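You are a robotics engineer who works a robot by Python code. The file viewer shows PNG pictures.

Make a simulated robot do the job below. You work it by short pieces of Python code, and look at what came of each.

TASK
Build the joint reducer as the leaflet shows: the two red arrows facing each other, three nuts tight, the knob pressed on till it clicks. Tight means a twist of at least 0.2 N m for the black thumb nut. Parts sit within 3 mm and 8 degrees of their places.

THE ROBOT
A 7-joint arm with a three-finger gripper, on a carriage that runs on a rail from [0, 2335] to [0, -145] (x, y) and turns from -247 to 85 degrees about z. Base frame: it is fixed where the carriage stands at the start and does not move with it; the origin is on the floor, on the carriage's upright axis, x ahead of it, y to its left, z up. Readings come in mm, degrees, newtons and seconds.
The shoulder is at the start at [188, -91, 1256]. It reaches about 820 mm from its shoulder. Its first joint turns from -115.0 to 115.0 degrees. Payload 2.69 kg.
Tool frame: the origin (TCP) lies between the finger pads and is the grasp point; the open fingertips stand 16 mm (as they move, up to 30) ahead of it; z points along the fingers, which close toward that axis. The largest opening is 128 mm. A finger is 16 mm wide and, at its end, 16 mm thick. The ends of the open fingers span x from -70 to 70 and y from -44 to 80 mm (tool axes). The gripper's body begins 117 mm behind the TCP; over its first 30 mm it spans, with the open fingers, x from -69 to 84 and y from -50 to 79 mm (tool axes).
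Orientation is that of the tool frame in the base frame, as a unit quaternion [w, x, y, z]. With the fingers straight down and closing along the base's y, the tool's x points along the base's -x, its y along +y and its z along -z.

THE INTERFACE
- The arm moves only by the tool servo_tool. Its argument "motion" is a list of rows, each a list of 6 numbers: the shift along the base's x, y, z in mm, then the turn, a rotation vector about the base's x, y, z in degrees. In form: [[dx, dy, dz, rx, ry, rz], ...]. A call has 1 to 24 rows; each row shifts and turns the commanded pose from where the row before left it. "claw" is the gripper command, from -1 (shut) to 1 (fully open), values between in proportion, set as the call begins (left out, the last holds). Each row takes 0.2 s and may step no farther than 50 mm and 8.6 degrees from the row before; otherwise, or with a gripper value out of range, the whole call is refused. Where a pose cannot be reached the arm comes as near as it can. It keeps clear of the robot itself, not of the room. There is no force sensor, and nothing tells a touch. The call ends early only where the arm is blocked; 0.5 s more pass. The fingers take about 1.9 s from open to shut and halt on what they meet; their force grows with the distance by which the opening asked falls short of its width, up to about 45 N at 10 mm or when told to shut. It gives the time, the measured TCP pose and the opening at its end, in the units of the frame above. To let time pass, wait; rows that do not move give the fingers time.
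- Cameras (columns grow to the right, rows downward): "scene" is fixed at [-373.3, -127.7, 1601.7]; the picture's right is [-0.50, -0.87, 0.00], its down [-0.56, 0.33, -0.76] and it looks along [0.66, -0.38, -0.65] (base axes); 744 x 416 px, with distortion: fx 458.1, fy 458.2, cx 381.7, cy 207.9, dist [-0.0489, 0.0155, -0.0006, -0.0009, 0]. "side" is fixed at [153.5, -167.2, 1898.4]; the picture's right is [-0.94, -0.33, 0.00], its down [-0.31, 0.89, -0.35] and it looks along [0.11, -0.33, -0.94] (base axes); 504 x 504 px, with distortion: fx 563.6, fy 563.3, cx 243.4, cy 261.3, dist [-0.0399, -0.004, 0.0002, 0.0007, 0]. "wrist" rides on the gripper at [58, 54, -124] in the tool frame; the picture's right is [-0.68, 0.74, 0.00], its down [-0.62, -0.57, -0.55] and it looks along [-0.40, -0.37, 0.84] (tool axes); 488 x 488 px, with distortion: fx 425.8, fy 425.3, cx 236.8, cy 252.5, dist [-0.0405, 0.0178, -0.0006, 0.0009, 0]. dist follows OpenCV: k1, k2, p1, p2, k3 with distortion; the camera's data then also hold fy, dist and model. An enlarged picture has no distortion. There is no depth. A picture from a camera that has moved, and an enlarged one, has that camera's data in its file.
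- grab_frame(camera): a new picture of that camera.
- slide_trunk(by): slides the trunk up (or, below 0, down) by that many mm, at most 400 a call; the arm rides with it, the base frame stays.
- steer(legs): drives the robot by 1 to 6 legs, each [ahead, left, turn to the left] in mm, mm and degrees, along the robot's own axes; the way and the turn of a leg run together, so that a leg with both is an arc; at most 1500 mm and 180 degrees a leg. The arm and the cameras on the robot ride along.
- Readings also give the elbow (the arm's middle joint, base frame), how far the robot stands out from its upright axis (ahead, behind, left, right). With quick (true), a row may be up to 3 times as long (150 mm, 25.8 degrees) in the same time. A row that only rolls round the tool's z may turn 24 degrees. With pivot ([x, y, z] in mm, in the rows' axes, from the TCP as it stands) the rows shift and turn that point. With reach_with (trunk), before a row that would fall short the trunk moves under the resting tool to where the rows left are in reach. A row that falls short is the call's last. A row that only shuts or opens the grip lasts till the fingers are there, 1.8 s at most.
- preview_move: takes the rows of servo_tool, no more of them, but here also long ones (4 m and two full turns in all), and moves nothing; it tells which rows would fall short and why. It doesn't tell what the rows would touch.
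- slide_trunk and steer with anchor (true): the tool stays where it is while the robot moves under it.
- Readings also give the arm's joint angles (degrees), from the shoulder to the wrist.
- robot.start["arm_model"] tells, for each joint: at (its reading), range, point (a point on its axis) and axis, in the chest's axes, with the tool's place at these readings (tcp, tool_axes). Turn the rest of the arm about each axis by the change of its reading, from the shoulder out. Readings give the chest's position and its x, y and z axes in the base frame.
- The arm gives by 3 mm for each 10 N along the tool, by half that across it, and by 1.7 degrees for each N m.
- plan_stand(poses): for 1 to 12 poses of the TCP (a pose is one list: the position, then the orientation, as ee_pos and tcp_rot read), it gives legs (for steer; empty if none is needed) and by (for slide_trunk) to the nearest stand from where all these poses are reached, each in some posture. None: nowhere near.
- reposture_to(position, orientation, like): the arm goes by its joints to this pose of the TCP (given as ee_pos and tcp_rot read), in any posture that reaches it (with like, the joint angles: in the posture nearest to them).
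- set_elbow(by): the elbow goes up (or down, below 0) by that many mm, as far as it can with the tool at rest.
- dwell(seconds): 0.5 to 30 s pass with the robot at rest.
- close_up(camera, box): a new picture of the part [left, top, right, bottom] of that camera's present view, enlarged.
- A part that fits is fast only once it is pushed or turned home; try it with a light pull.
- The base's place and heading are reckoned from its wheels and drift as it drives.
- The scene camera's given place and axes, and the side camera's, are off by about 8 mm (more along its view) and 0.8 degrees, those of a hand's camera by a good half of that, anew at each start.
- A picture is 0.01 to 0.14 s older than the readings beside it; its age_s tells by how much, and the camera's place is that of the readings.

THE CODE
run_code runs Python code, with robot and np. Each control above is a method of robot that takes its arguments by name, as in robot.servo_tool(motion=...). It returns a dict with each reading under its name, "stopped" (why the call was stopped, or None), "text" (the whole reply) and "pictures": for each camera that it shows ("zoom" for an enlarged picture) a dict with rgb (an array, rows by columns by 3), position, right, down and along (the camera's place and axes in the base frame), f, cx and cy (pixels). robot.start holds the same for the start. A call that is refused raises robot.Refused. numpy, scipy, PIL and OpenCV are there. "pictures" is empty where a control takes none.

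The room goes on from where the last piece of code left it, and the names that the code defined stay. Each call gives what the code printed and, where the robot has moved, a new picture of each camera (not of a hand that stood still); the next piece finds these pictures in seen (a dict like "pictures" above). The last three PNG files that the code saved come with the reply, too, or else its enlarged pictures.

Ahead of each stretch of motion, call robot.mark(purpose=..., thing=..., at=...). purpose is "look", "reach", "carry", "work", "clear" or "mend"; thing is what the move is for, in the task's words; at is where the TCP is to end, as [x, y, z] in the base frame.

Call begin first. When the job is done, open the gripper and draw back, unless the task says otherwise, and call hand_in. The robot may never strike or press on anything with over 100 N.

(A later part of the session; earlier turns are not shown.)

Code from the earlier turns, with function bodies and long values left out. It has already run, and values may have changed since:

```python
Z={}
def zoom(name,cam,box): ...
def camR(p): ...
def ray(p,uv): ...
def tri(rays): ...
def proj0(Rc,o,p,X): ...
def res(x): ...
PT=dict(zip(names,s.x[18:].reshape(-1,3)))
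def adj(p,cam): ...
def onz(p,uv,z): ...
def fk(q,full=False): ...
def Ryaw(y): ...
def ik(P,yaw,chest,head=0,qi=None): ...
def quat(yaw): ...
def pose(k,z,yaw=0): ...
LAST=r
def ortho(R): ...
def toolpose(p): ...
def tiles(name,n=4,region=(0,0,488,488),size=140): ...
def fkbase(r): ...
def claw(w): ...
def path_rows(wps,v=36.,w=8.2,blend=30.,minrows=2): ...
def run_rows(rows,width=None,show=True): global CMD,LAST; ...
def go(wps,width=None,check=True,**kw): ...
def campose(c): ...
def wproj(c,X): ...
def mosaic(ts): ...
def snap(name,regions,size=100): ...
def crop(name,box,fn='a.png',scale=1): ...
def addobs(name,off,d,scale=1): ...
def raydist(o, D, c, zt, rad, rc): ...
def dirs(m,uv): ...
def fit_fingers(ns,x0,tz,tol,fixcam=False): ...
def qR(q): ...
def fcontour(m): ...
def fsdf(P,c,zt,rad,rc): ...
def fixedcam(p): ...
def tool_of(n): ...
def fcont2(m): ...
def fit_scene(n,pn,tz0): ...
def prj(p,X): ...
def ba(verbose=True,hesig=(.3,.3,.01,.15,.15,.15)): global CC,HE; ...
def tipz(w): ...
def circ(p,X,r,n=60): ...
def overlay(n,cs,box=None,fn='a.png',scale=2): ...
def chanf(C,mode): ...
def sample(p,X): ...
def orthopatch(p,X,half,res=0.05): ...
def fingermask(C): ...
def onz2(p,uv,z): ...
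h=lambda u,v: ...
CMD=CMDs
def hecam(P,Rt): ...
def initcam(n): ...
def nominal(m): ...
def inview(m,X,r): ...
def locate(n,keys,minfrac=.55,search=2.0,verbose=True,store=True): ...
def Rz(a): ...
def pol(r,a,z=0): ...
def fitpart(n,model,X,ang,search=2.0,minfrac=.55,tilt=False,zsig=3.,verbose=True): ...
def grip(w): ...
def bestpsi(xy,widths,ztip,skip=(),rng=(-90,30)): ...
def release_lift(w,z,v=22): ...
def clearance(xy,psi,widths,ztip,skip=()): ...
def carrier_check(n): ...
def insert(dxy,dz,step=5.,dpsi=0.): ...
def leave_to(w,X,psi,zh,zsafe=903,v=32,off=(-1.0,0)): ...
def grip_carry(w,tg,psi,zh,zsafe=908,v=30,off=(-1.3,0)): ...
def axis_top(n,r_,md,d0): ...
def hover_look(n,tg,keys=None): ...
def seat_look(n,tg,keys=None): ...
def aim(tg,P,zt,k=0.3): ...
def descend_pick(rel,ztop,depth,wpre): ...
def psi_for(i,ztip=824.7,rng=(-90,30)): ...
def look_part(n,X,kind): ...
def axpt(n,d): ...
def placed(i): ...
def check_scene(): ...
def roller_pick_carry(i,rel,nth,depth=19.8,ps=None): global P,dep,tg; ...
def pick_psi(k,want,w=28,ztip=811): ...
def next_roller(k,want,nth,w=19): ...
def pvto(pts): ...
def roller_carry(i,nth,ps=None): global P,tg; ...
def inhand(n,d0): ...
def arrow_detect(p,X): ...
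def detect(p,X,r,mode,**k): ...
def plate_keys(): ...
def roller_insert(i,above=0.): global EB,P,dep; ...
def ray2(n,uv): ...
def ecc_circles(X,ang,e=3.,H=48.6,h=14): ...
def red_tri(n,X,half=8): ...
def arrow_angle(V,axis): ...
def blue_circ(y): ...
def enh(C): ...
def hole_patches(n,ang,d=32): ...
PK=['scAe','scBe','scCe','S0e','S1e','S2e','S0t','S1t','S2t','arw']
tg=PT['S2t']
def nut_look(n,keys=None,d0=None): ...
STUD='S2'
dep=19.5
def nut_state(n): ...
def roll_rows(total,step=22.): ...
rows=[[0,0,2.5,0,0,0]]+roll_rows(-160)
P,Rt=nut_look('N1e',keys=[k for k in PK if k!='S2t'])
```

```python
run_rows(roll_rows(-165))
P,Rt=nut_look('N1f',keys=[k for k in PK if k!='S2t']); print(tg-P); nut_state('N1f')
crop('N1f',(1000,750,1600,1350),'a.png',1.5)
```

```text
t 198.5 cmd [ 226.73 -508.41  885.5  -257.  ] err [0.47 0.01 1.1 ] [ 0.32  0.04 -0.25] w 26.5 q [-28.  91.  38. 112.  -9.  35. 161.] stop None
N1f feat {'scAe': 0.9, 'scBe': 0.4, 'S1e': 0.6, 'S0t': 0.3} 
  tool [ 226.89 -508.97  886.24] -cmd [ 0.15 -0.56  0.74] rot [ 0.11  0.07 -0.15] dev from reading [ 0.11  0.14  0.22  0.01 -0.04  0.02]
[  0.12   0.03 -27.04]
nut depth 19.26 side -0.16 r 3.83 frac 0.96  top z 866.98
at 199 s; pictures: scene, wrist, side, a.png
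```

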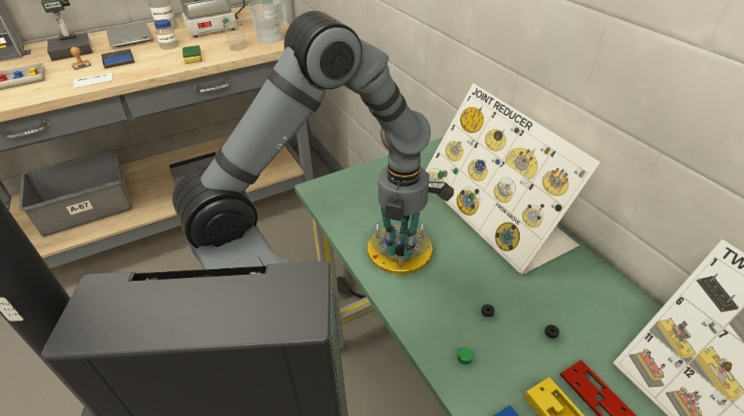

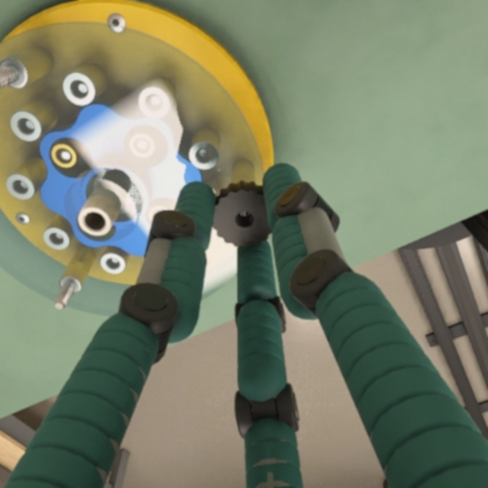

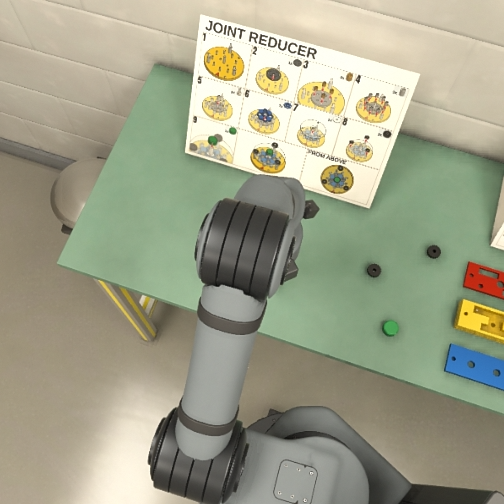

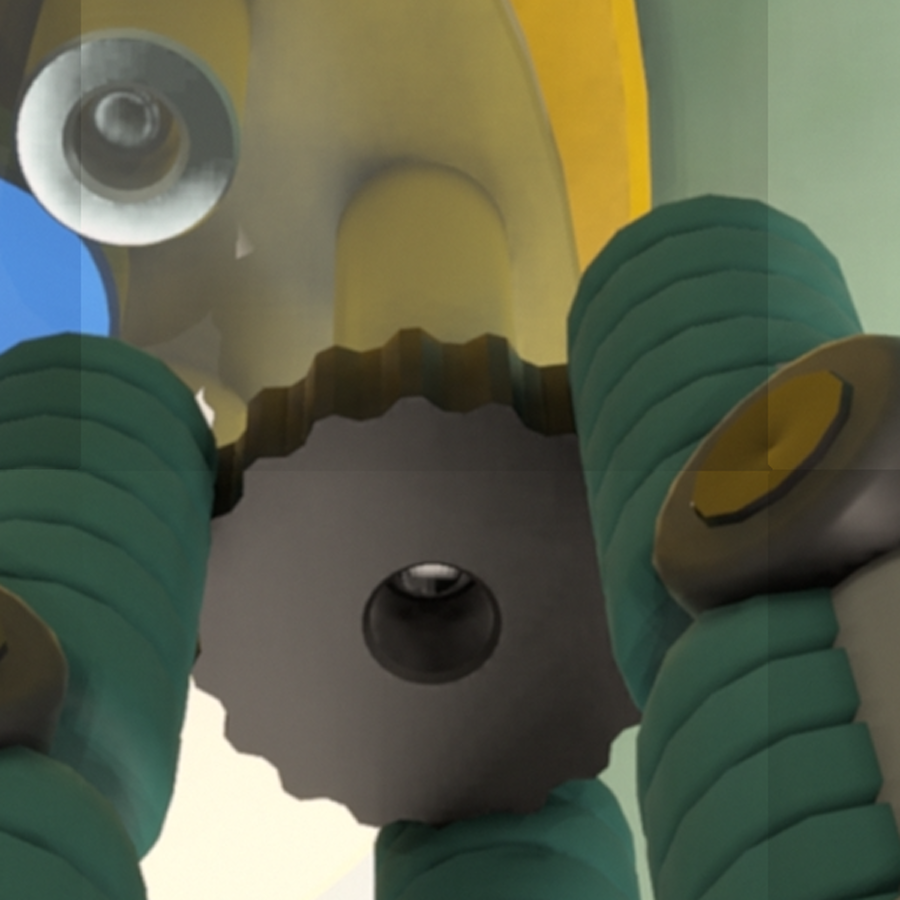

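```python
import inspect
def rewind(total=325,w=36):
    return run_rows([[0.]*6]+roll_rows(total),width=w)
def stroke(total=-325,w=22,dz=-0.8):
    rows=[[0.]*6]+([[0,0,float(dz),0,0,0]] if dz else [])+roll_rows(total)
    return run_rows(rows,width=w)
robot.mark(purpose='work',thing='black thumb nut',at=[227.0,-508.9,886.0])
rewind()
P,Rt=nut_look('n1e'); nut_state('n1e')
```

```text
t 202.8 cmd [ 226.73 -508.41  885.5    68.  ] err [-0.13 -1.89 -2.2 ] [-0.06  0.09  0.49] w 35.5 q [ -10.   71.   33.  126.   -6.   24. -160.] stop None
n1e feat {'scBe': 0.8, 'S1t': 0.7} 
  tool [ 227.25 -509.65  884.27] -cmd [ 0.51 -1.24 -1.23] rot [-0.09  0.06  0.44] dev from reading [ 0.4   0.22  0.55  0.02 -0.02 -0.02]
nut depth 18.06 side 0.58 r 3.88 frac 0.92  top z 866.21
at 203 s; pictures: scene, wrist, side, 1315_zoom.png, 1316_zoom.png, 1317_zoom.png
```

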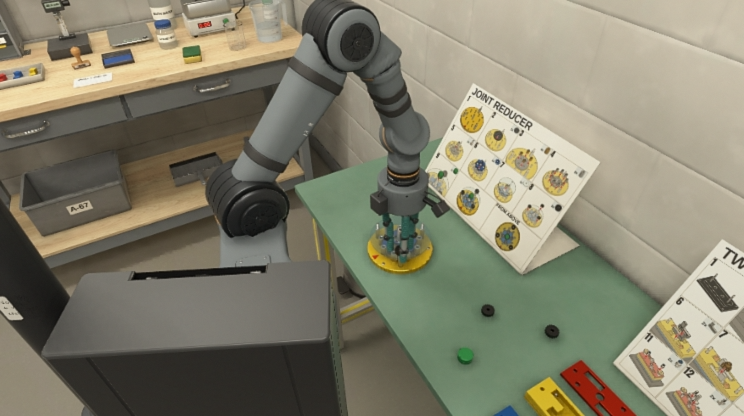

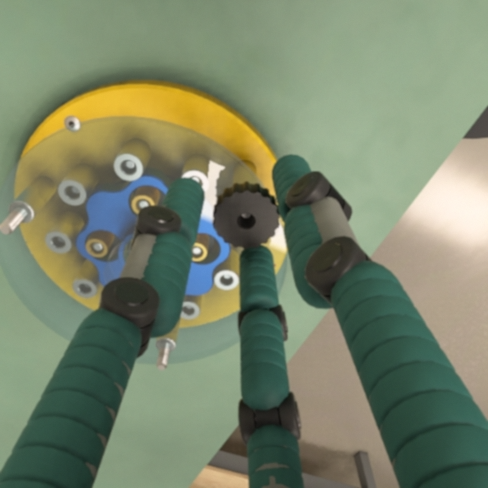

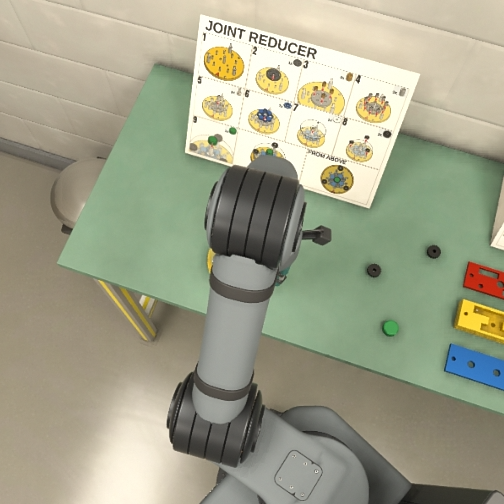

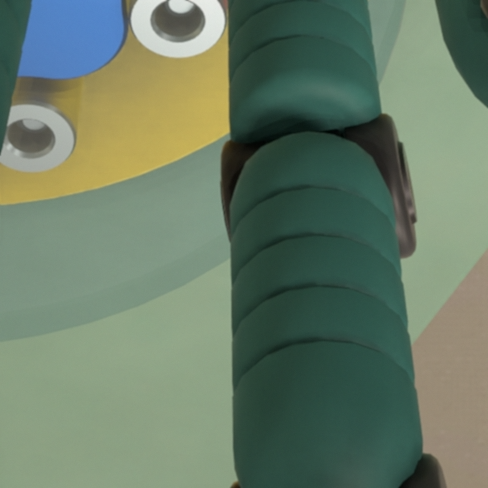

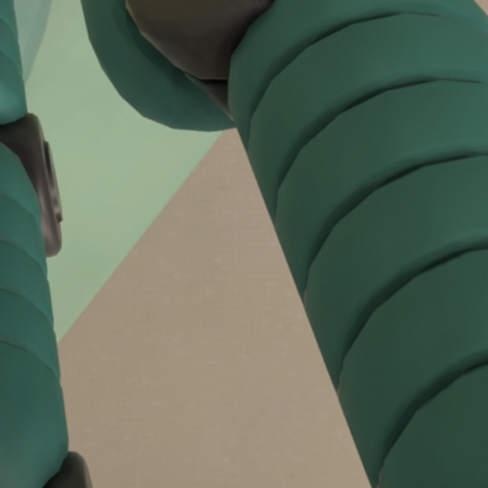

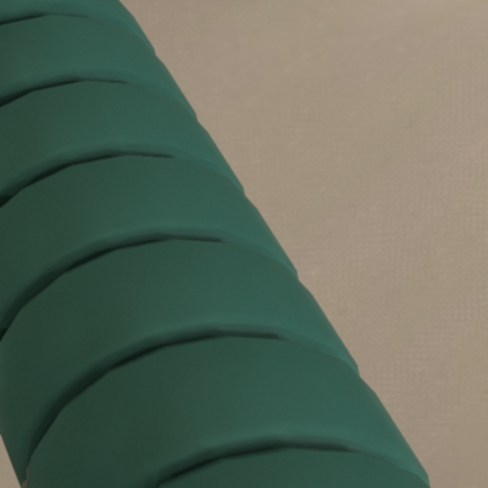

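```python
crop('n1e',(200,160,300,260),'a.png',4) if False else None
rows=[[0.]*6,[0,0.3,-0.8,0,0,0]]+roll_rows(-325)
run_rows(rows,width=22)
P,Rt=nut_look('n1f'); nut_state('n1f')
```

```text
t 207.9 cmd [ 226.73 -508.11  884.7  -257.  ] err [-0.63 -0.79 -1.9 ] [0.16 0.02 0.07] w 26.0 q [-28.  90.  38. 112.  -8.  34. 160.] stop None
n1f feat {'scAe': 0.8, 'scBe': 0.3, 'S1e': 0.5, 'S0t': 0.3} 
  tool [ 226.82 -509.04  883.61] -cmd [ 0.09 -0.93 -1.09] rot [ 0.07 -0.1   0.01] dev from reading [ 0.51 -0.52  0.2   0.01 -0.05 -0.08]
nut depth 17.56 side -0.11 r 3.87 frac 0.92  top z 866.05
at 208 s; pictures: scene, wrist, side, 1338_zoom.png, 1339_zoom.png, 1340_zoom.png
```

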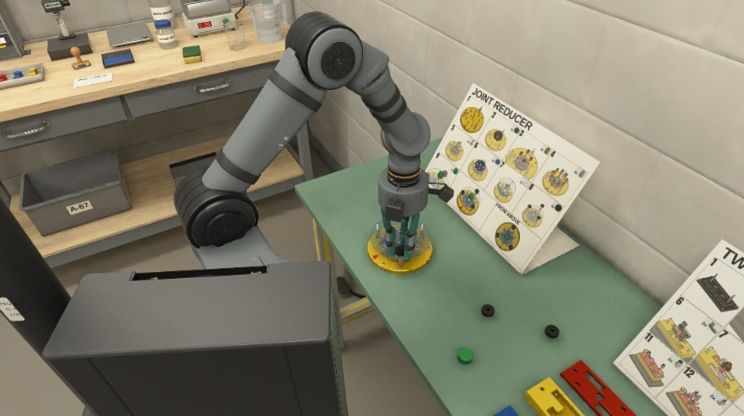

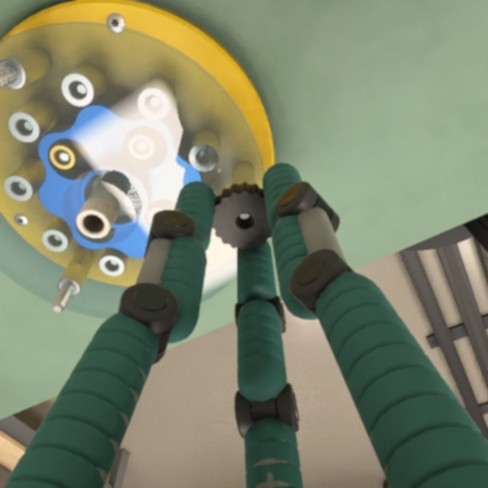

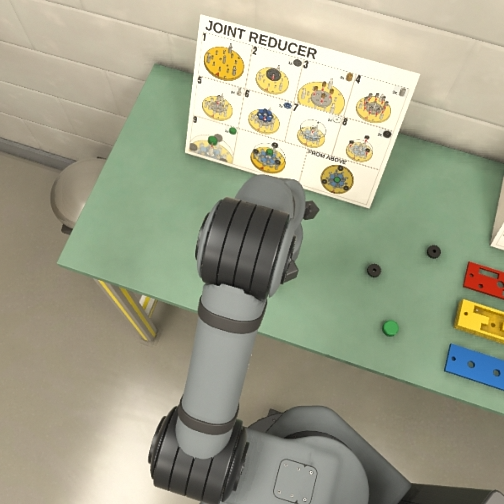

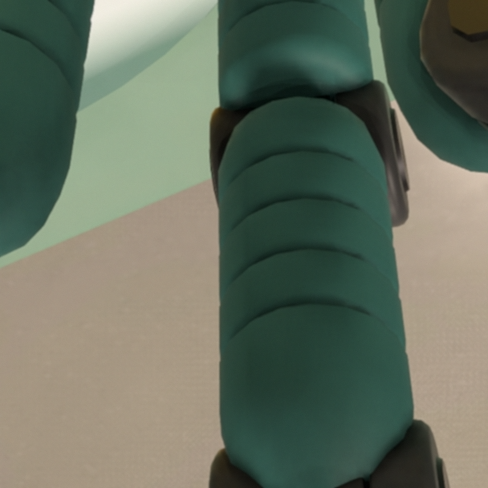

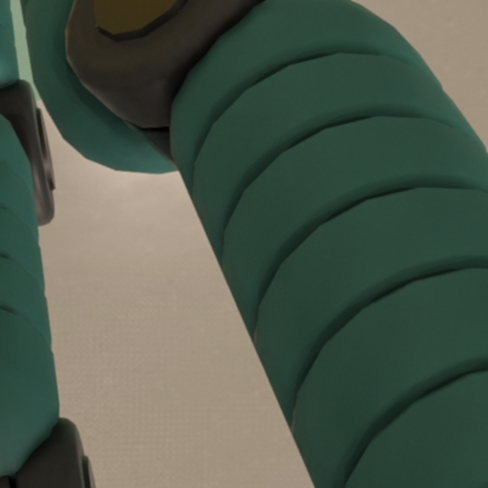

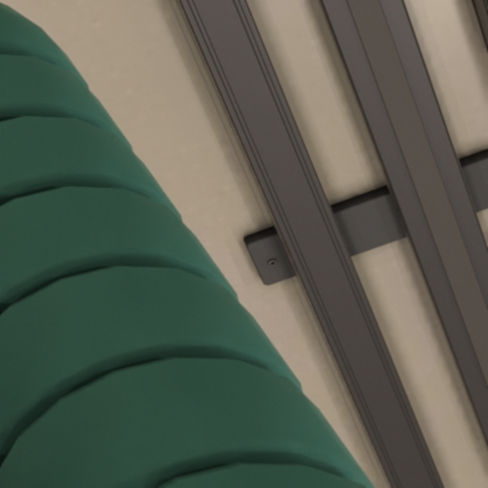

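```python
print([k for k in Z if k.startswith('n1')])
a=robot.close_up(camera='wrist',box=[195,165,295,265])['pictures']['zoom']['rgb']
b=robot.close_up(camera='scene',box=[360,215,440,280])['pictures']['zoom']['rgb']
from PIL import Image
Image.fromarray(a).save('a.png'); Image.fromarray(b).save('b.png')
```

```text
['n1e', 'n1f']
at 208 s; pictures: a.png, b.png
```

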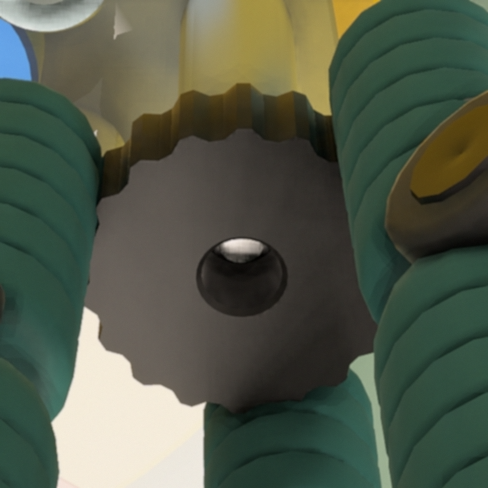

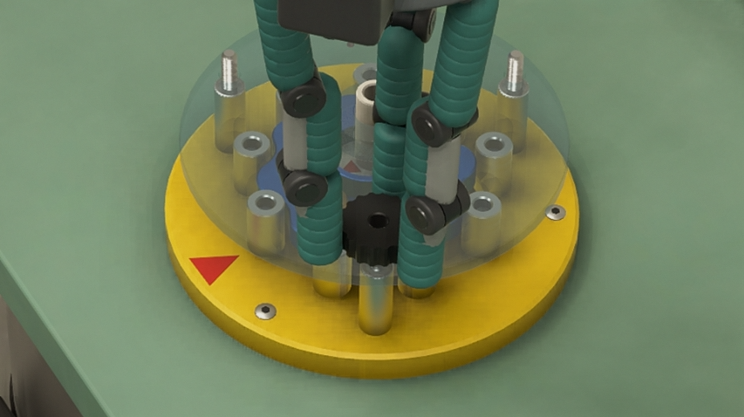

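```python
def nut_pic(fn='a.png'):
    a=robot.close_up(camera='wrist',box=[195,165,295,265])['pictures']['zoom']['rgb']; Image.fromarray(a).save(fn); return a
def cyc(w=23,dz=-0.8,tot=325,dxy=(0,0)):
    run_rows([[0.]*6]+roll_rows(tot),width=36)
    run_rows([[0.]*6,[float(dxy[0]),float(dxy[1]),float(dz),0,0,0]]+roll_rows(-tot),width=w)
cyc(); P,Rt=nut_look('n1g'); nut_state('n1g'); nut_pic('a.png')
cyc(); P,Rt=nut_look('n1h'); nut_state('n1h'); nut_pic('b.png')
```

```text
t 212.7 cmd [ 226.73 -508.11  884.7    68.  ] err [ 0.07 -0.99 -1.4 ] [-0.03 -0.16 -0.17] w 35.4 q [ -10.   72.   33.  126.   -6.   25. -161.] stop None
t 217.2 cmd [ 226.73 -508.11  883.9  -257.  ] err [-0.13 -0.19 -2.7 ] [-0.11  0.23  0.07] w 26.8 q [-29.  91.  39. 112.  -9.  34. 161.] stop None
n1g feat {'scAe': 0.7, 'scBe': 0.2, 'S1e': 0.2, 'S0t': 0.3} 
  tool [ 226.92 -508.91  882.92] -cmd [ 0.19 -0.8  -0.98] rot [-0.18  0.18  0.11] dev from reading [ 0.93 -0.72  1.04 -0.02 -0.06  0.02]
nut depth 17.80 side -0.15 r 3.86 frac 0.94  top z 865.12
t 221.5 cmd [ 226.73 -508.11  883.9    68.  ] err [ 0.57  0.91 -2.2 ] [-0.16  0.03  0.24] w 36.2 q [  -9.   70.   32.  127.   -6.   24. -160.] stop None
t 226.0 cmd [ 226.73 -508.11  883.1  -257.  ] err [ 0.07 -0.39 -1.3 ] [0.14 0.18 0.24] w 27.1 q [-28.  90.  38. 112.  -9.  34. 161.] stop None
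n1h feat {'scAe': 0.5, 'scBe': 0.2, 'S1e': 0.4, 'S0t': 0.6} 
  tool [ 226.88 -509.01  882.25] -cmd [ 0.15 -0.9  -0.85] rot [0.14 0.15 0.12] dev from reading [-0.39 -0.59  0.2  -0.03 -0.01  0.09]
nut depth 18.02 side -0.18 r 3.84 frac 0.90  top z 864.23
at 226 s; pictures: scene, wrist, side, a.png, b.png
```

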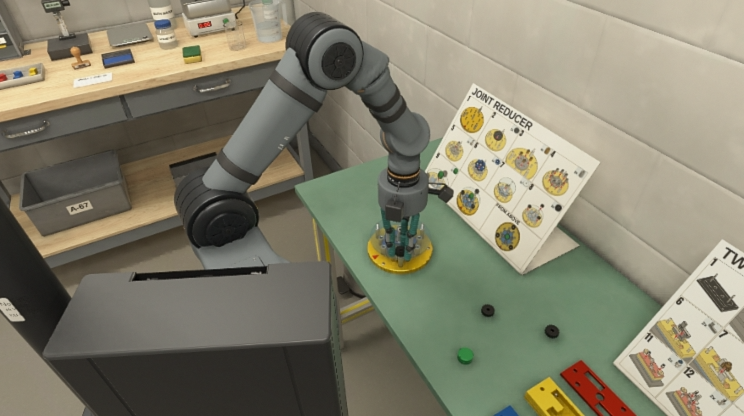

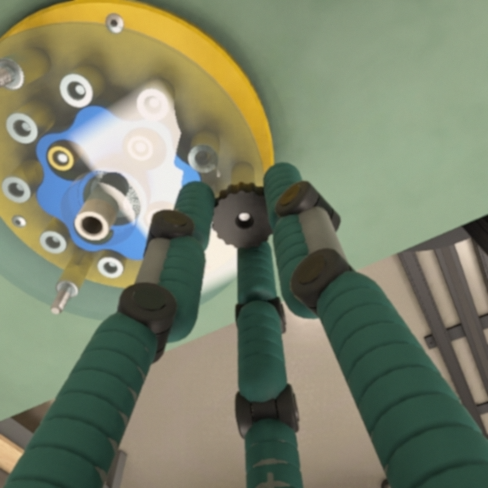

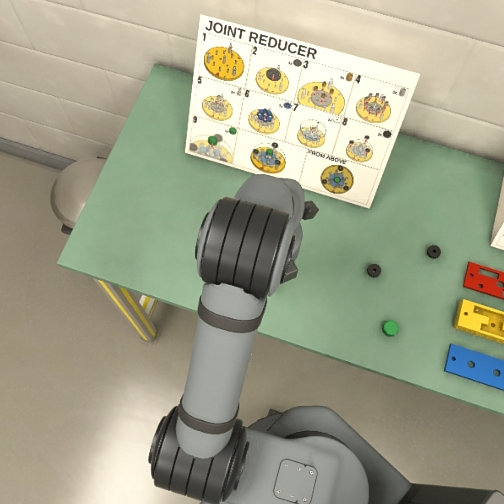

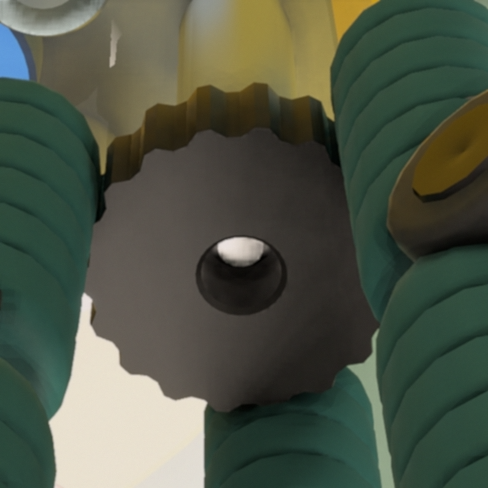

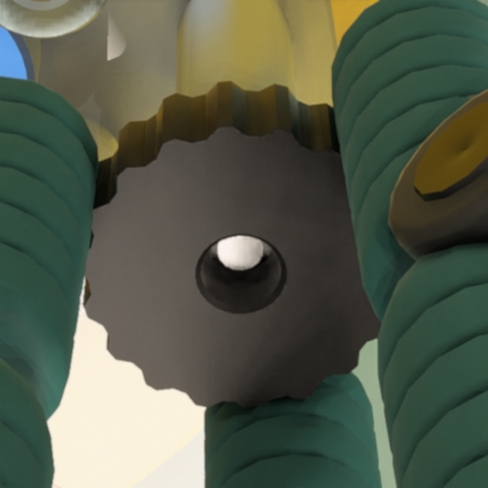

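```python
cyc(); P,Rt=nut_look('n1i'); nut_state('n1i'); nut_pic('a.png')
```

```text
t 230.1 cmd [ 226.73 -508.11  883.1    68.  ] err [ 0.47 -0.69 -1.4 ] [0.   0.   0.24] w 36.7 q [ -11.   72.   33.  126.   -6.   24. -161.] stop None
t 234.6 cmd [ 226.73 -508.11  882.3  -257.  ] err [-0.63 -0.29 -1.8 ] [0.14 0.18 0.07] w 26.5 q [-28.  91.  39. 112.  -9.  34. 161.] stop None
n1i feat {'scAe': 0.7, 'scBe': 0.4, 'S1e': 0.1, 'S0t': 0.5} 
  tool [ 227.05 -509.06  881.2 ] -cmd [ 0.32 -0.96 -1.1 ] rot [0.15 0.19 0.04] dev from reading [ 0.4  -0.71  0.86 -0.04 -0.05  0.03]
nut depth 17.62 side -0.03 r 3.91 frac 0.88  top z 863.58
at 235 s; pictures: scene, wrist, side, a.png
```

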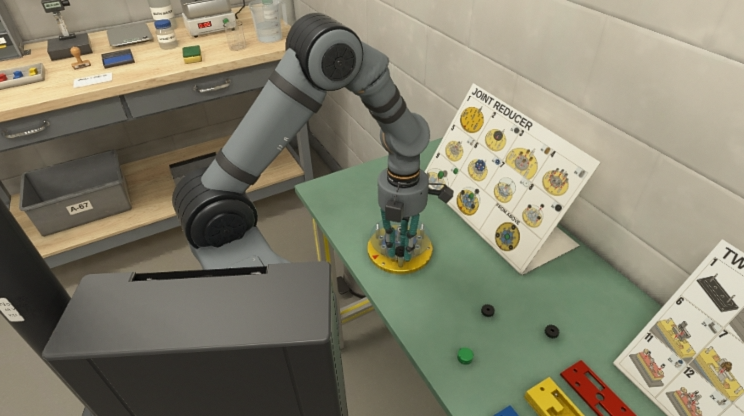

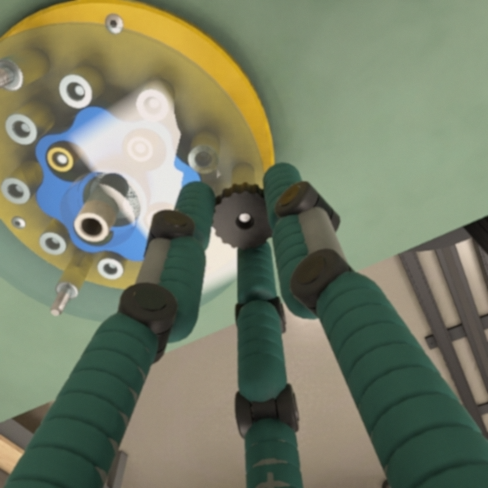

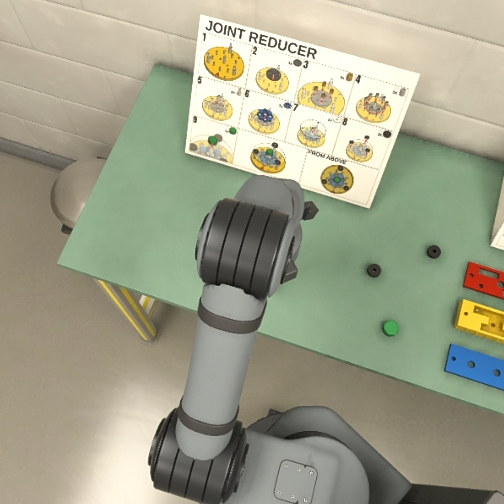

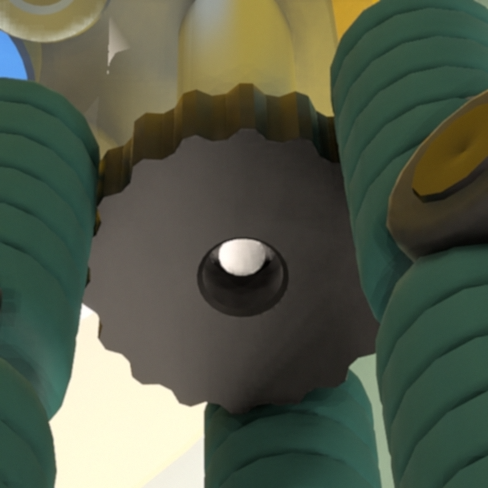

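```python
cyc(w=24); P,Rt=nut_look('n1j'); nut_state('n1j'); nut_pic('a.png')
```

```text
t 238.7 cmd [ 226.73 -508.11  882.3    68.  ] err [ 1.47 -0.19  0.3 ] [-0.16  0.03  0.4 ] w 36.2 q [ -10.   70.   33.  127.   -6.   24. -160.] stop None
t 242.9 cmd [ 226.73 -508.11  881.5  -257.  ] err [ 0.87 -0.79 -1.5 ] [-0.23 -0.11  0.07] w 26.4 q [-32.  94.  40. 110.  -9.  34. 161.] stop None
n1j feat {'scAe': 0.9, 'scBe': 0.4, 'S1e': 0.2, 'S0t': 1.1} 
  tool [ 226.95 -508.85  880.69] -cmd [ 0.22 -0.74 -0.81] rot [-0.24 -0.06  0.19] dev from reading [-0.25 -0.26  0.55 -0.04 -0.05  0.08]
nut depth 16.98 side -0.13 r 3.87 frac 0.88  top z 863.71
at 243 s; pictures: scene, wrist, side, a.png
```

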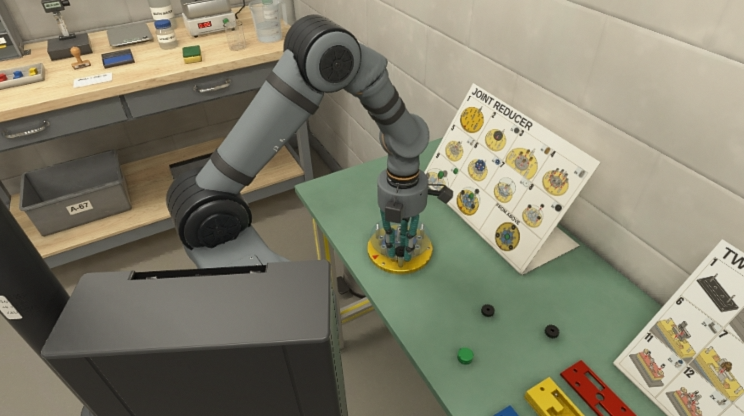

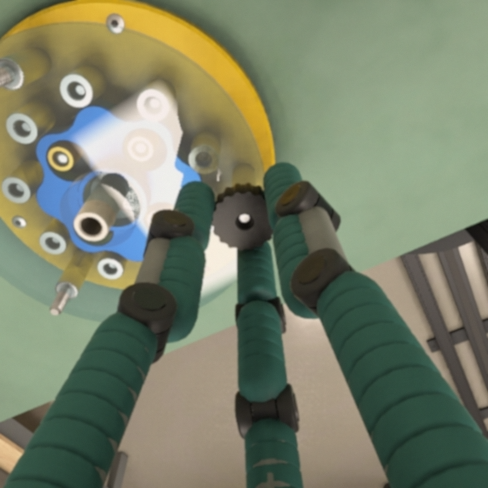

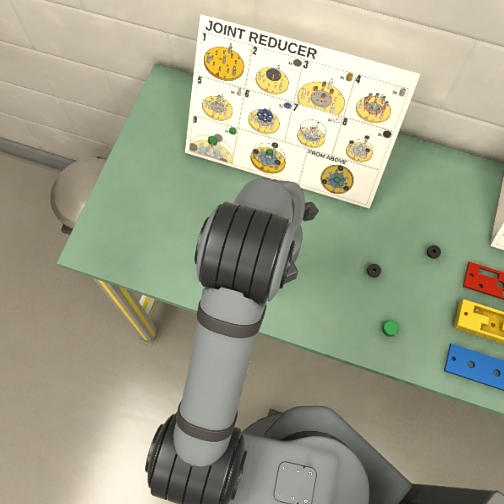

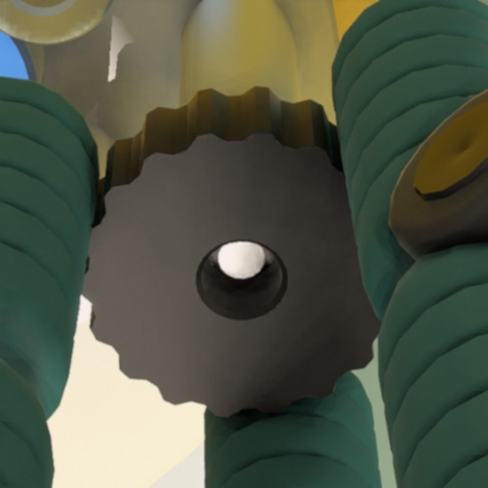

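```python
src=inspect.getsource(locate).replace("def locate(n,keys,minfrac=.55,search=2.0,verbose=True,store=True):","def locate2(n,keys,minfrac=.55,search=2.0,verbose=True,store=False,sig=(.8,.8,.8,.1,.1,.6)):").replace("y/[.6,.6,.6,.07,.07,.07]","y/np.array(sig)")
exec(src)
KN=[k for k in PK if k[:2]!=STUD]
for n in ['n1f','n1g','n1h','n1i','n1j']:
    P,Rt=locate2(n,KN)
```

```text
n1f feat {'scAe': 0.6, 'scBe': 0.2, 'S1e': 0.3, 'S0t': 0.3} 
  tool [ 226.83 -509.    883.58] -cmd [ 0.1  -0.89 -1.12] rot [ 0.06 -0.12 -0.02] dev from reading [ 0.52 -0.49  0.18  0.   -0.06 -0.11]
n1g feat {'scAe': 0.6, 'scBe': 0.0, 'S1e': 0.2, 'S0t': 0.2} 
  tool [ 226.89 -508.94  882.89] -cmd [ 0.15 -0.83 -1.01] rot [-0.17  0.16  0.13] dev from reading [ 0.9  -0.75  1.01 -0.02 -0.08  0.03]
n1h feat {'scAe': 0.3, 'scBe': 0.1, 'S1e': 0.1, 'S0t': 0.3} 
  tool [ 226.85 -509.03  882.21] -cmd [ 0.11 -0.92 -0.89] rot [0.15 0.13 0.14] dev from reading [-0.43 -0.62  0.16 -0.02 -0.02  0.11]
n1i feat {'scAe': 0.6, 'scBe': 0.1, 'S1e': 0.1, 'S0t': 0.3} 
  tool [ 227.02 -509.09  881.17] -cmd [ 0.29 -0.98 -1.13] rot [0.15 0.17 0.05] dev from reading [ 0.37 -0.73  0.84 -0.04 -0.07  0.05]
n1j feat {'scAe': 0.9, 'scBe': 0.1, 'S1e': 0.1, 'S0t': 0.5} 
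  tool [ 226.9  -508.88  880.63] -cmd [ 0.17 -0.77 -0.87] rot [-0.24 -0.09  0.22] dev from reading [-0.3  -0.3   0.49 -0.04 -0.08  0.11]
at 243 s; pictures: none, as the robot has not moved
```

```python
run_rows([[0.]*6,[0,0,0,0,0,-3.],[0,0,0,0,0,-3.]],width=16)
m=snap('n1k',[(0,0,488,400)],size=125); P,Rt=locate2('n1k',KN); nut_state('n1k'); nut_pic('a.png')
```

```text
t 244.3 cmd [ 226.73 -508.11  881.5  -263.  ] err [ 0.87 -0.89 -1.6 ] [-0.33  0.14  1.28] w 26.4 q [-32.  94.  40. 110.  -9.  34. 166.] stop None
n1k feat {'scAe': 0.5, 'scBe': 0.3, 'S0t': 0.2} 
  tool [ 226.9  -508.79  880.48] -cmd [ 0.17 -0.68 -1.02] rot [-0.31  0.12  1.26] dev from reading [-0.45  0.28  0.82 -0.   -0.05 -0.02]
nut depth 16.84 side -0.18 r 3.88 frac 0.90  top z 863.64
at 244 s; pictures: scene, wrist, side, a.png
```

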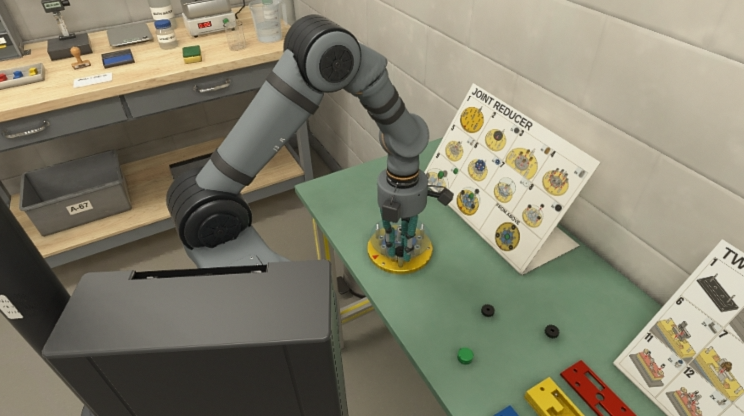

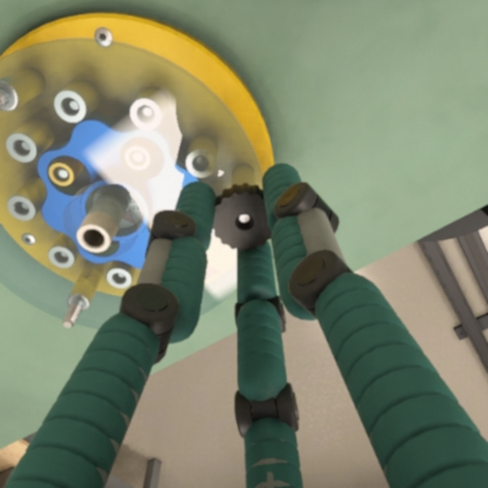

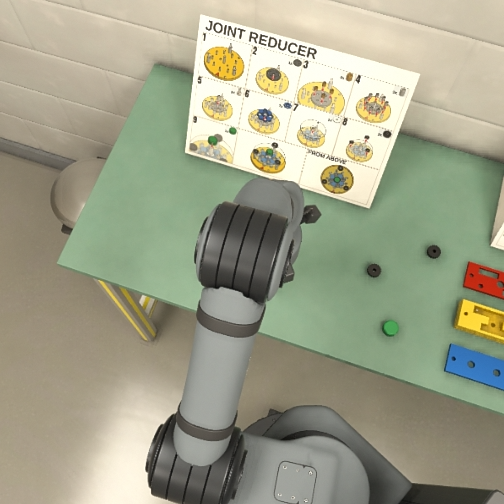

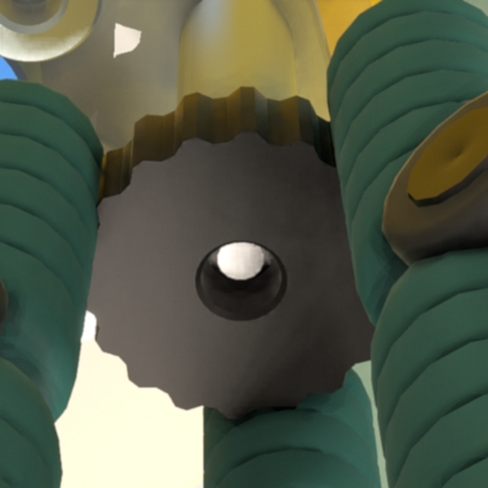

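```python
def hop_rows(X,psi,zh,ztop,off=(0,0),fr=(.12,.86),v=38,blend=(20,28)):
    p0=CMD[3]; x,y=X[0]+off[0],X[1]+off[1]
    return [[0.]*6]+path_rows([[CMD[0],CMD[1],ztop,p0+fr[0]*(psi-p0)],[x,y,ztop,p0+fr[1]*(psi-p0)],[x,y,zh,psi]],v=v,w=8.5,blend=list(blend))
def hop(w,*a,**k):
    rows=hop_rows(*a,**k); print(len(rows),'rows')
    pv=robot.preview_move(motion=rows[:24])['text']; assert 'every row is in reach' in pv,pv
    return run_rows(rows,width=w)
print(PT['n0'],PT['n2'])
rows=hop_rows(PT['n0'],-98,858,918,off=(-1,.8)); print(len(rows)); print((CMD+np.cumsum(np.array(rows)[:,[0,1,2,5]],0)).round(1))
print(robot.preview_move(motion=rows[:24])['text'])
```

```text
[  27.43 -603.41  815.29] [ -78.92 -683.19  815.1 ]
23
[[ 226.7 -508.1  881.5 -263. ]
 [ 226.7 -508.1  885.3 -260.9]
 [ 226.7 -508.1  896.9 -254.7]
 [ 226.6 -508.2  912.  -246.3]
 [ 218.2 -512.1  918.  -238. ]
 [ 204.5 -518.6  918.  -229.7]
 [ 190.9 -525.   918.  -221.3]
 [ 177.2 -531.5  918.  -213. ]
 [ 163.5 -537.9  918.  -204.7]
 [ 149.9 -544.4  918.  -196.3]
 [ 136.2 -550.8  918.  -188. ]
 [ 122.5 -557.3  918.  -179.7]
 [ 108.8 -563.7  918.  -171.3]
 [  95.2 -570.2  918.  -163. ]
 [  81.5 -576.6  918.  -154.7]
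 [  67.8 -583.1  918.  -146.3]
 [  54.2 -589.5  918.  -138. ]
 [  40.5 -596.   918.  -129.7]
 [  29.2 -601.3  914.2 -121.3]
 [  26.4 -602.6  897.  -113. ]
 [  26.4 -602.6  875.3 -104.7]
 [  26.4 -602.6  862.3  -99.7]
 [  26.4 -602.6  858.   -98. ]]
every row is in reach
at 244 s; pictures: scene, wrist, side
```

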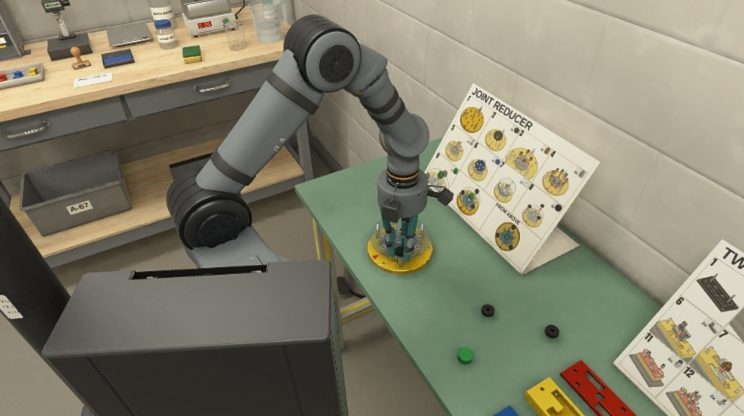

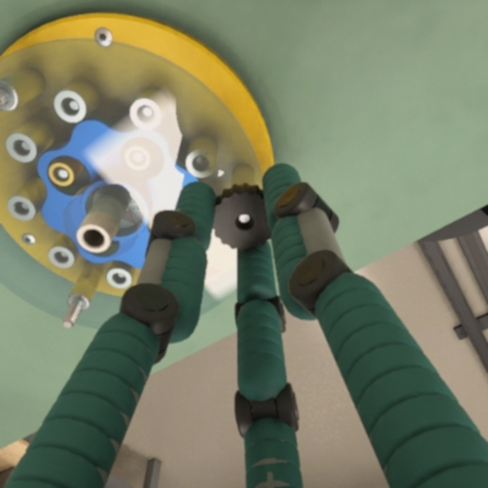

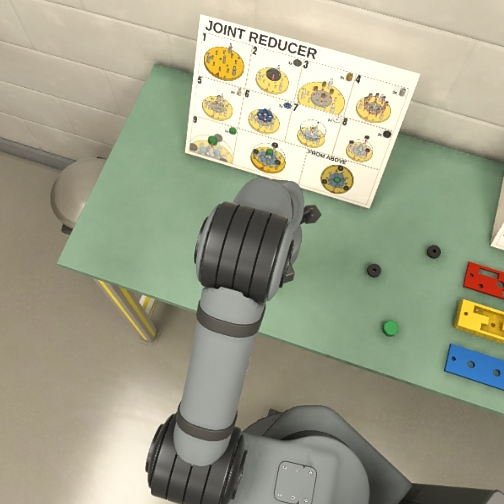

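```python
robot.mark(purpose='reach',thing='black thumb nut',at=[27.4,-603.4,836.0])
run_rows(rows,width=43)
m=snap('n0a',[(160,100,330,270)],size=100); P,Rt=initcam('n0a'); d=detect(m,PT['n0'],3.3,'lum',search=4,rtol=.5,thr=10)
print(P,d['X'],d['r'],d['frac'],d['X']-P)
overlay('n0a',[(d['X'],d['r']),(d['X'],14.)],None,'a.png',1) if False else None
Image.fromarray(m['rgb']).save('a.png'); check_scene()
```

```text
t 249.8 cmd [  26.43 -602.61  858.    -98.  ] err [ 0.17  1.01 -1.2 ] [ 0.01  0.16 -0.19] w 43.6 q [  6.  84.  47. 100. -10.  38. -26.] stop None
[  26.39 -601.48  856.5 ] [  26.56 -603.29  815.29] 3.3091469064475336 1.0 [  0.17  -1.81 -41.2 ]
at 250 s; pictures: scene, wrist, side, b.png
```

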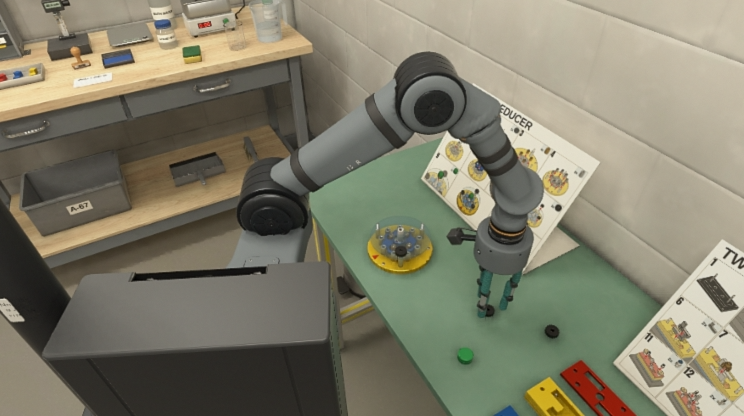

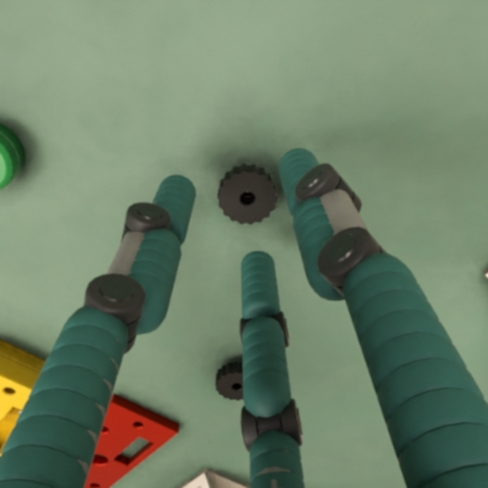

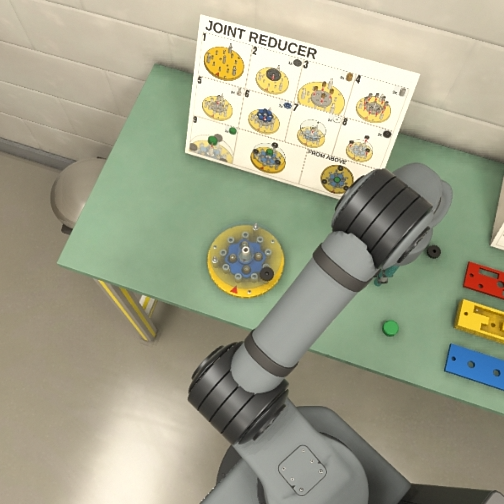

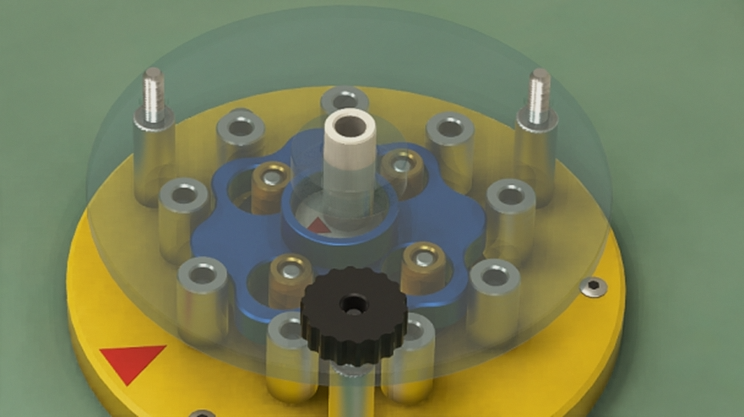

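```python
dep=descend_pick(d['X']-P,815.2,20.8,43)
STUD='S1'; tg=PT['S1t'].copy(); print(tg)
pw=robot.grab_frame(camera='wrist')['pictures']['wrist']; Image.fromarray(pw['rgb']).save('a.png')
rows=hop_rows(tg,70,900.5,920,off=(-0.6,0.8),fr=(.2,.93),blend=(25,14)); print(len(rows)); print((CMD+np.cumsum(np.array(rows)[:,[0,1,2,5]],0)).round(1))
print(robot.preview_move(motion=rows[:24])['text'])
```

```text
t 251.2 cmd [  26.57 -604.06  836.22  -98.  ] err [-1.37  0.06 -2.12] [ 0.01  0.16 -0.28] w 43.6 q [  6.  84.  50.  99.  -9.  35. -25.] stop None
top ahead of TCP by 19.6
[ 280.79 -601.88  859.2 ]
23
[[  26.6 -604.1  836.2  -98. ]
 [  26.6 -604.1  841.5  -95.9]
 [  26.6 -604.1  857.4  -89.5]
 [  26.6 -604.1  878.5  -81. ]
 [  26.6 -604.1  899.7  -72.5]
 [  29.8 -604.   916.9  -64.1]
 [  44.8 -603.8  920.   -55.6]
 [  62.4 -603.6  920.   -47.1]
 [  79.9 -603.4  920.   -38.6]
 [  97.5 -603.2  920.   -30.1]
 [ 115.  -603.   920.   -21.6]
 [ 132.6 -602.8  920.   -13.2]
 [ 150.1 -602.6  920.    -4.7]
 [ 167.6 -602.4  920.     3.8]
 [ 185.2 -602.2  920.    12.3]
 [ 202.7 -602.   920.    20.8]
 [ 220.3 -601.8  920.    29.3]
 [ 237.8 -601.6  920.    37.8]
 [ 255.4 -601.4  920.    46.2]
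 [ 272.9 -601.2  920.    54.7]
 [ 280.2 -601.1  911.8   63.2]
 [ 280.2 -601.1  903.3   68.3]
 [ 280.2 -601.1  900.5   70. ]]
every row is in reach
at 251 s; pictures: scene, wrist, side, a.png
```

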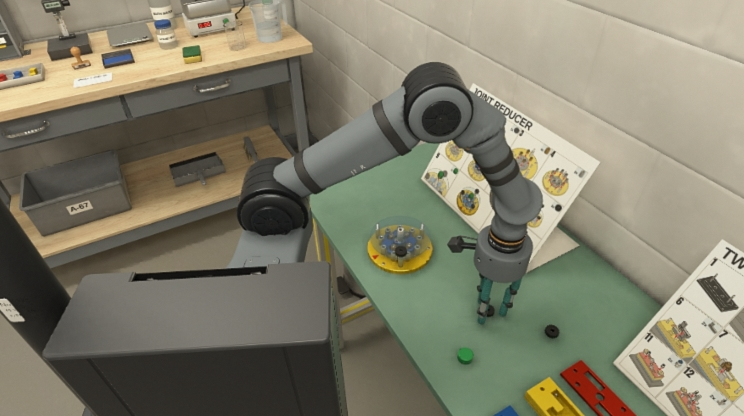

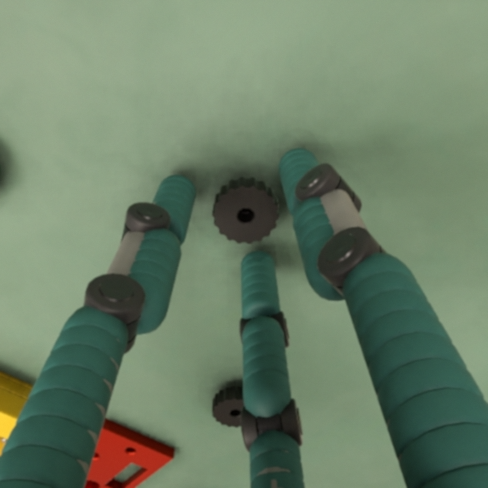

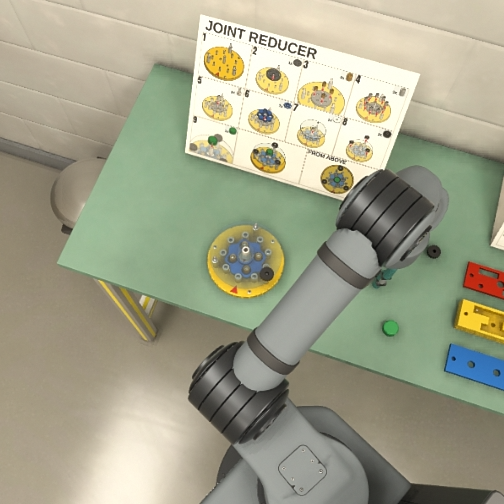

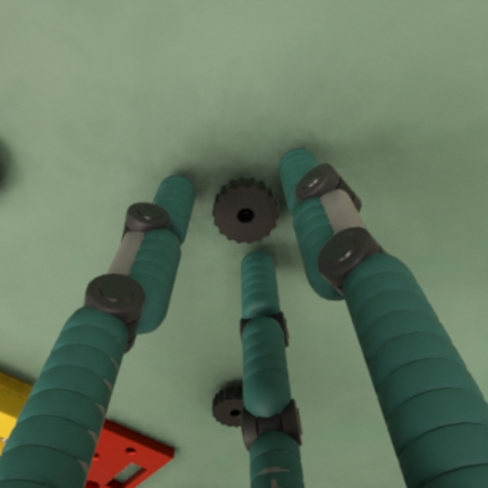

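```python
robot.mark(purpose='carry',thing='black thumb nut',at=[280.8,-601.9,887.0])
run_rows(rows,width=22)
KN=[k for k in PK if k[:2] not in ('S1','S2')]+[k for k in PK if k=='S1e']
print(PK)
m=snap('n0b',[(0,0,488,400)],size=125); P,Rt=locate('n0b',[k for k in PK if k not in('S2t','S2e','S1t')],store=False); nut_state('n0b'); nut_pic('a.png')
print(tg[:2]-(P+Rt[:,2]*(dep+15))[:2])
```

```text
t 256.6 cmd [ 280.19 -601.08  900.5    70.  ] err [ 0.11  0.98 -1.1 ] [-0.03 -0.16 -0.2 ] w 26.8 q [   0.   52.   39.  104.  -11.   42. -158.] stop None
['scAe', 'scBe', 'scCe', 'S0e', 'S1e', 'S2e', 'S0t', 'S1t', 'S2t', 'arw']
n0b feat {'scBe': 0.2, 'scCe': 0.2} 
  tool [ 279.86 -600.62  899.53] -cmd [-0.33  0.46 -0.97] rot [-0.06 -0.05 -0.19] dev from reading [-0.1  -0.46 -0.09 -0.01  0.   -0.01]
nut depth 19.51 side -0.10 r 3.83 frac 0.94  top z 880.02
[ 0.91 -1.23]
at 257 s; pictures: scene, wrist, side, a.png
```

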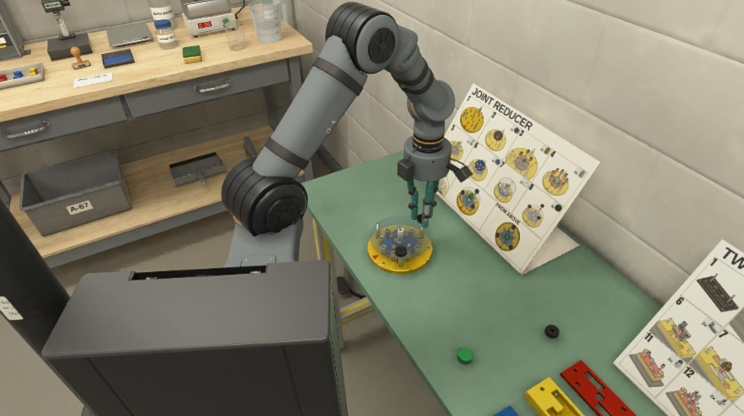

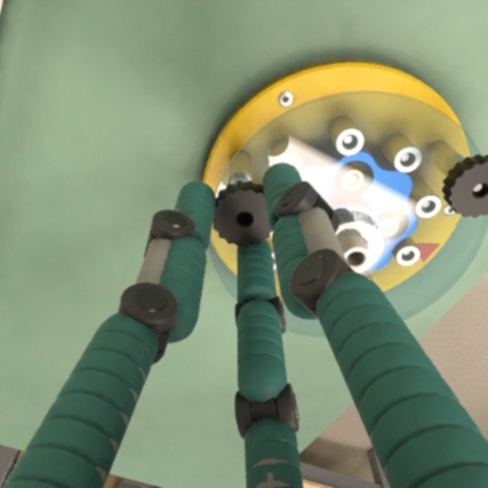

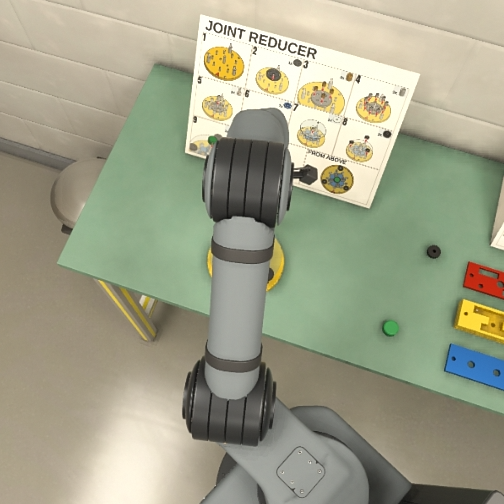

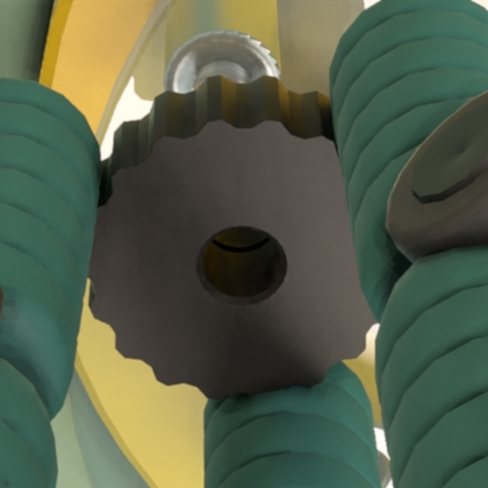

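```python
insert((0.85,-1.2),886.0-CMD[2],step=4.)
m=snap('n0c',[(0,0,488,400)],size=125); P,Rt=locate('n0c',[k for k in PK if k not in('S2t','S2e','S1t')],store=False); nut_state('n0c'); nut_pic('a.png')
```

```text
t 257.8 cmd [ 281.04 -602.28  886.     70.  ] err [-1.04 -0.02  1.1 ] [ 0.    0.   -0.04] w 26.8 q [   0.   52.   42.  104.  -10.   40. -158.] stop None
n0c feat {'scBe': 0.1, 'scCe': 0.2} 
  tool [ 280.62 -601.94  887.08] -cmd [-0.42  0.34  1.08] rot [ 0.06 -0.06 -0.13] dev from reading [ 0.79 -0.16 -0.22 -0.01 -0.01 -0.01]
nut depth 19.65 side -0.14 r 3.84 frac 0.77  top z 867.43
at 258 s; pictures: scene, wrist, side, a.png
```

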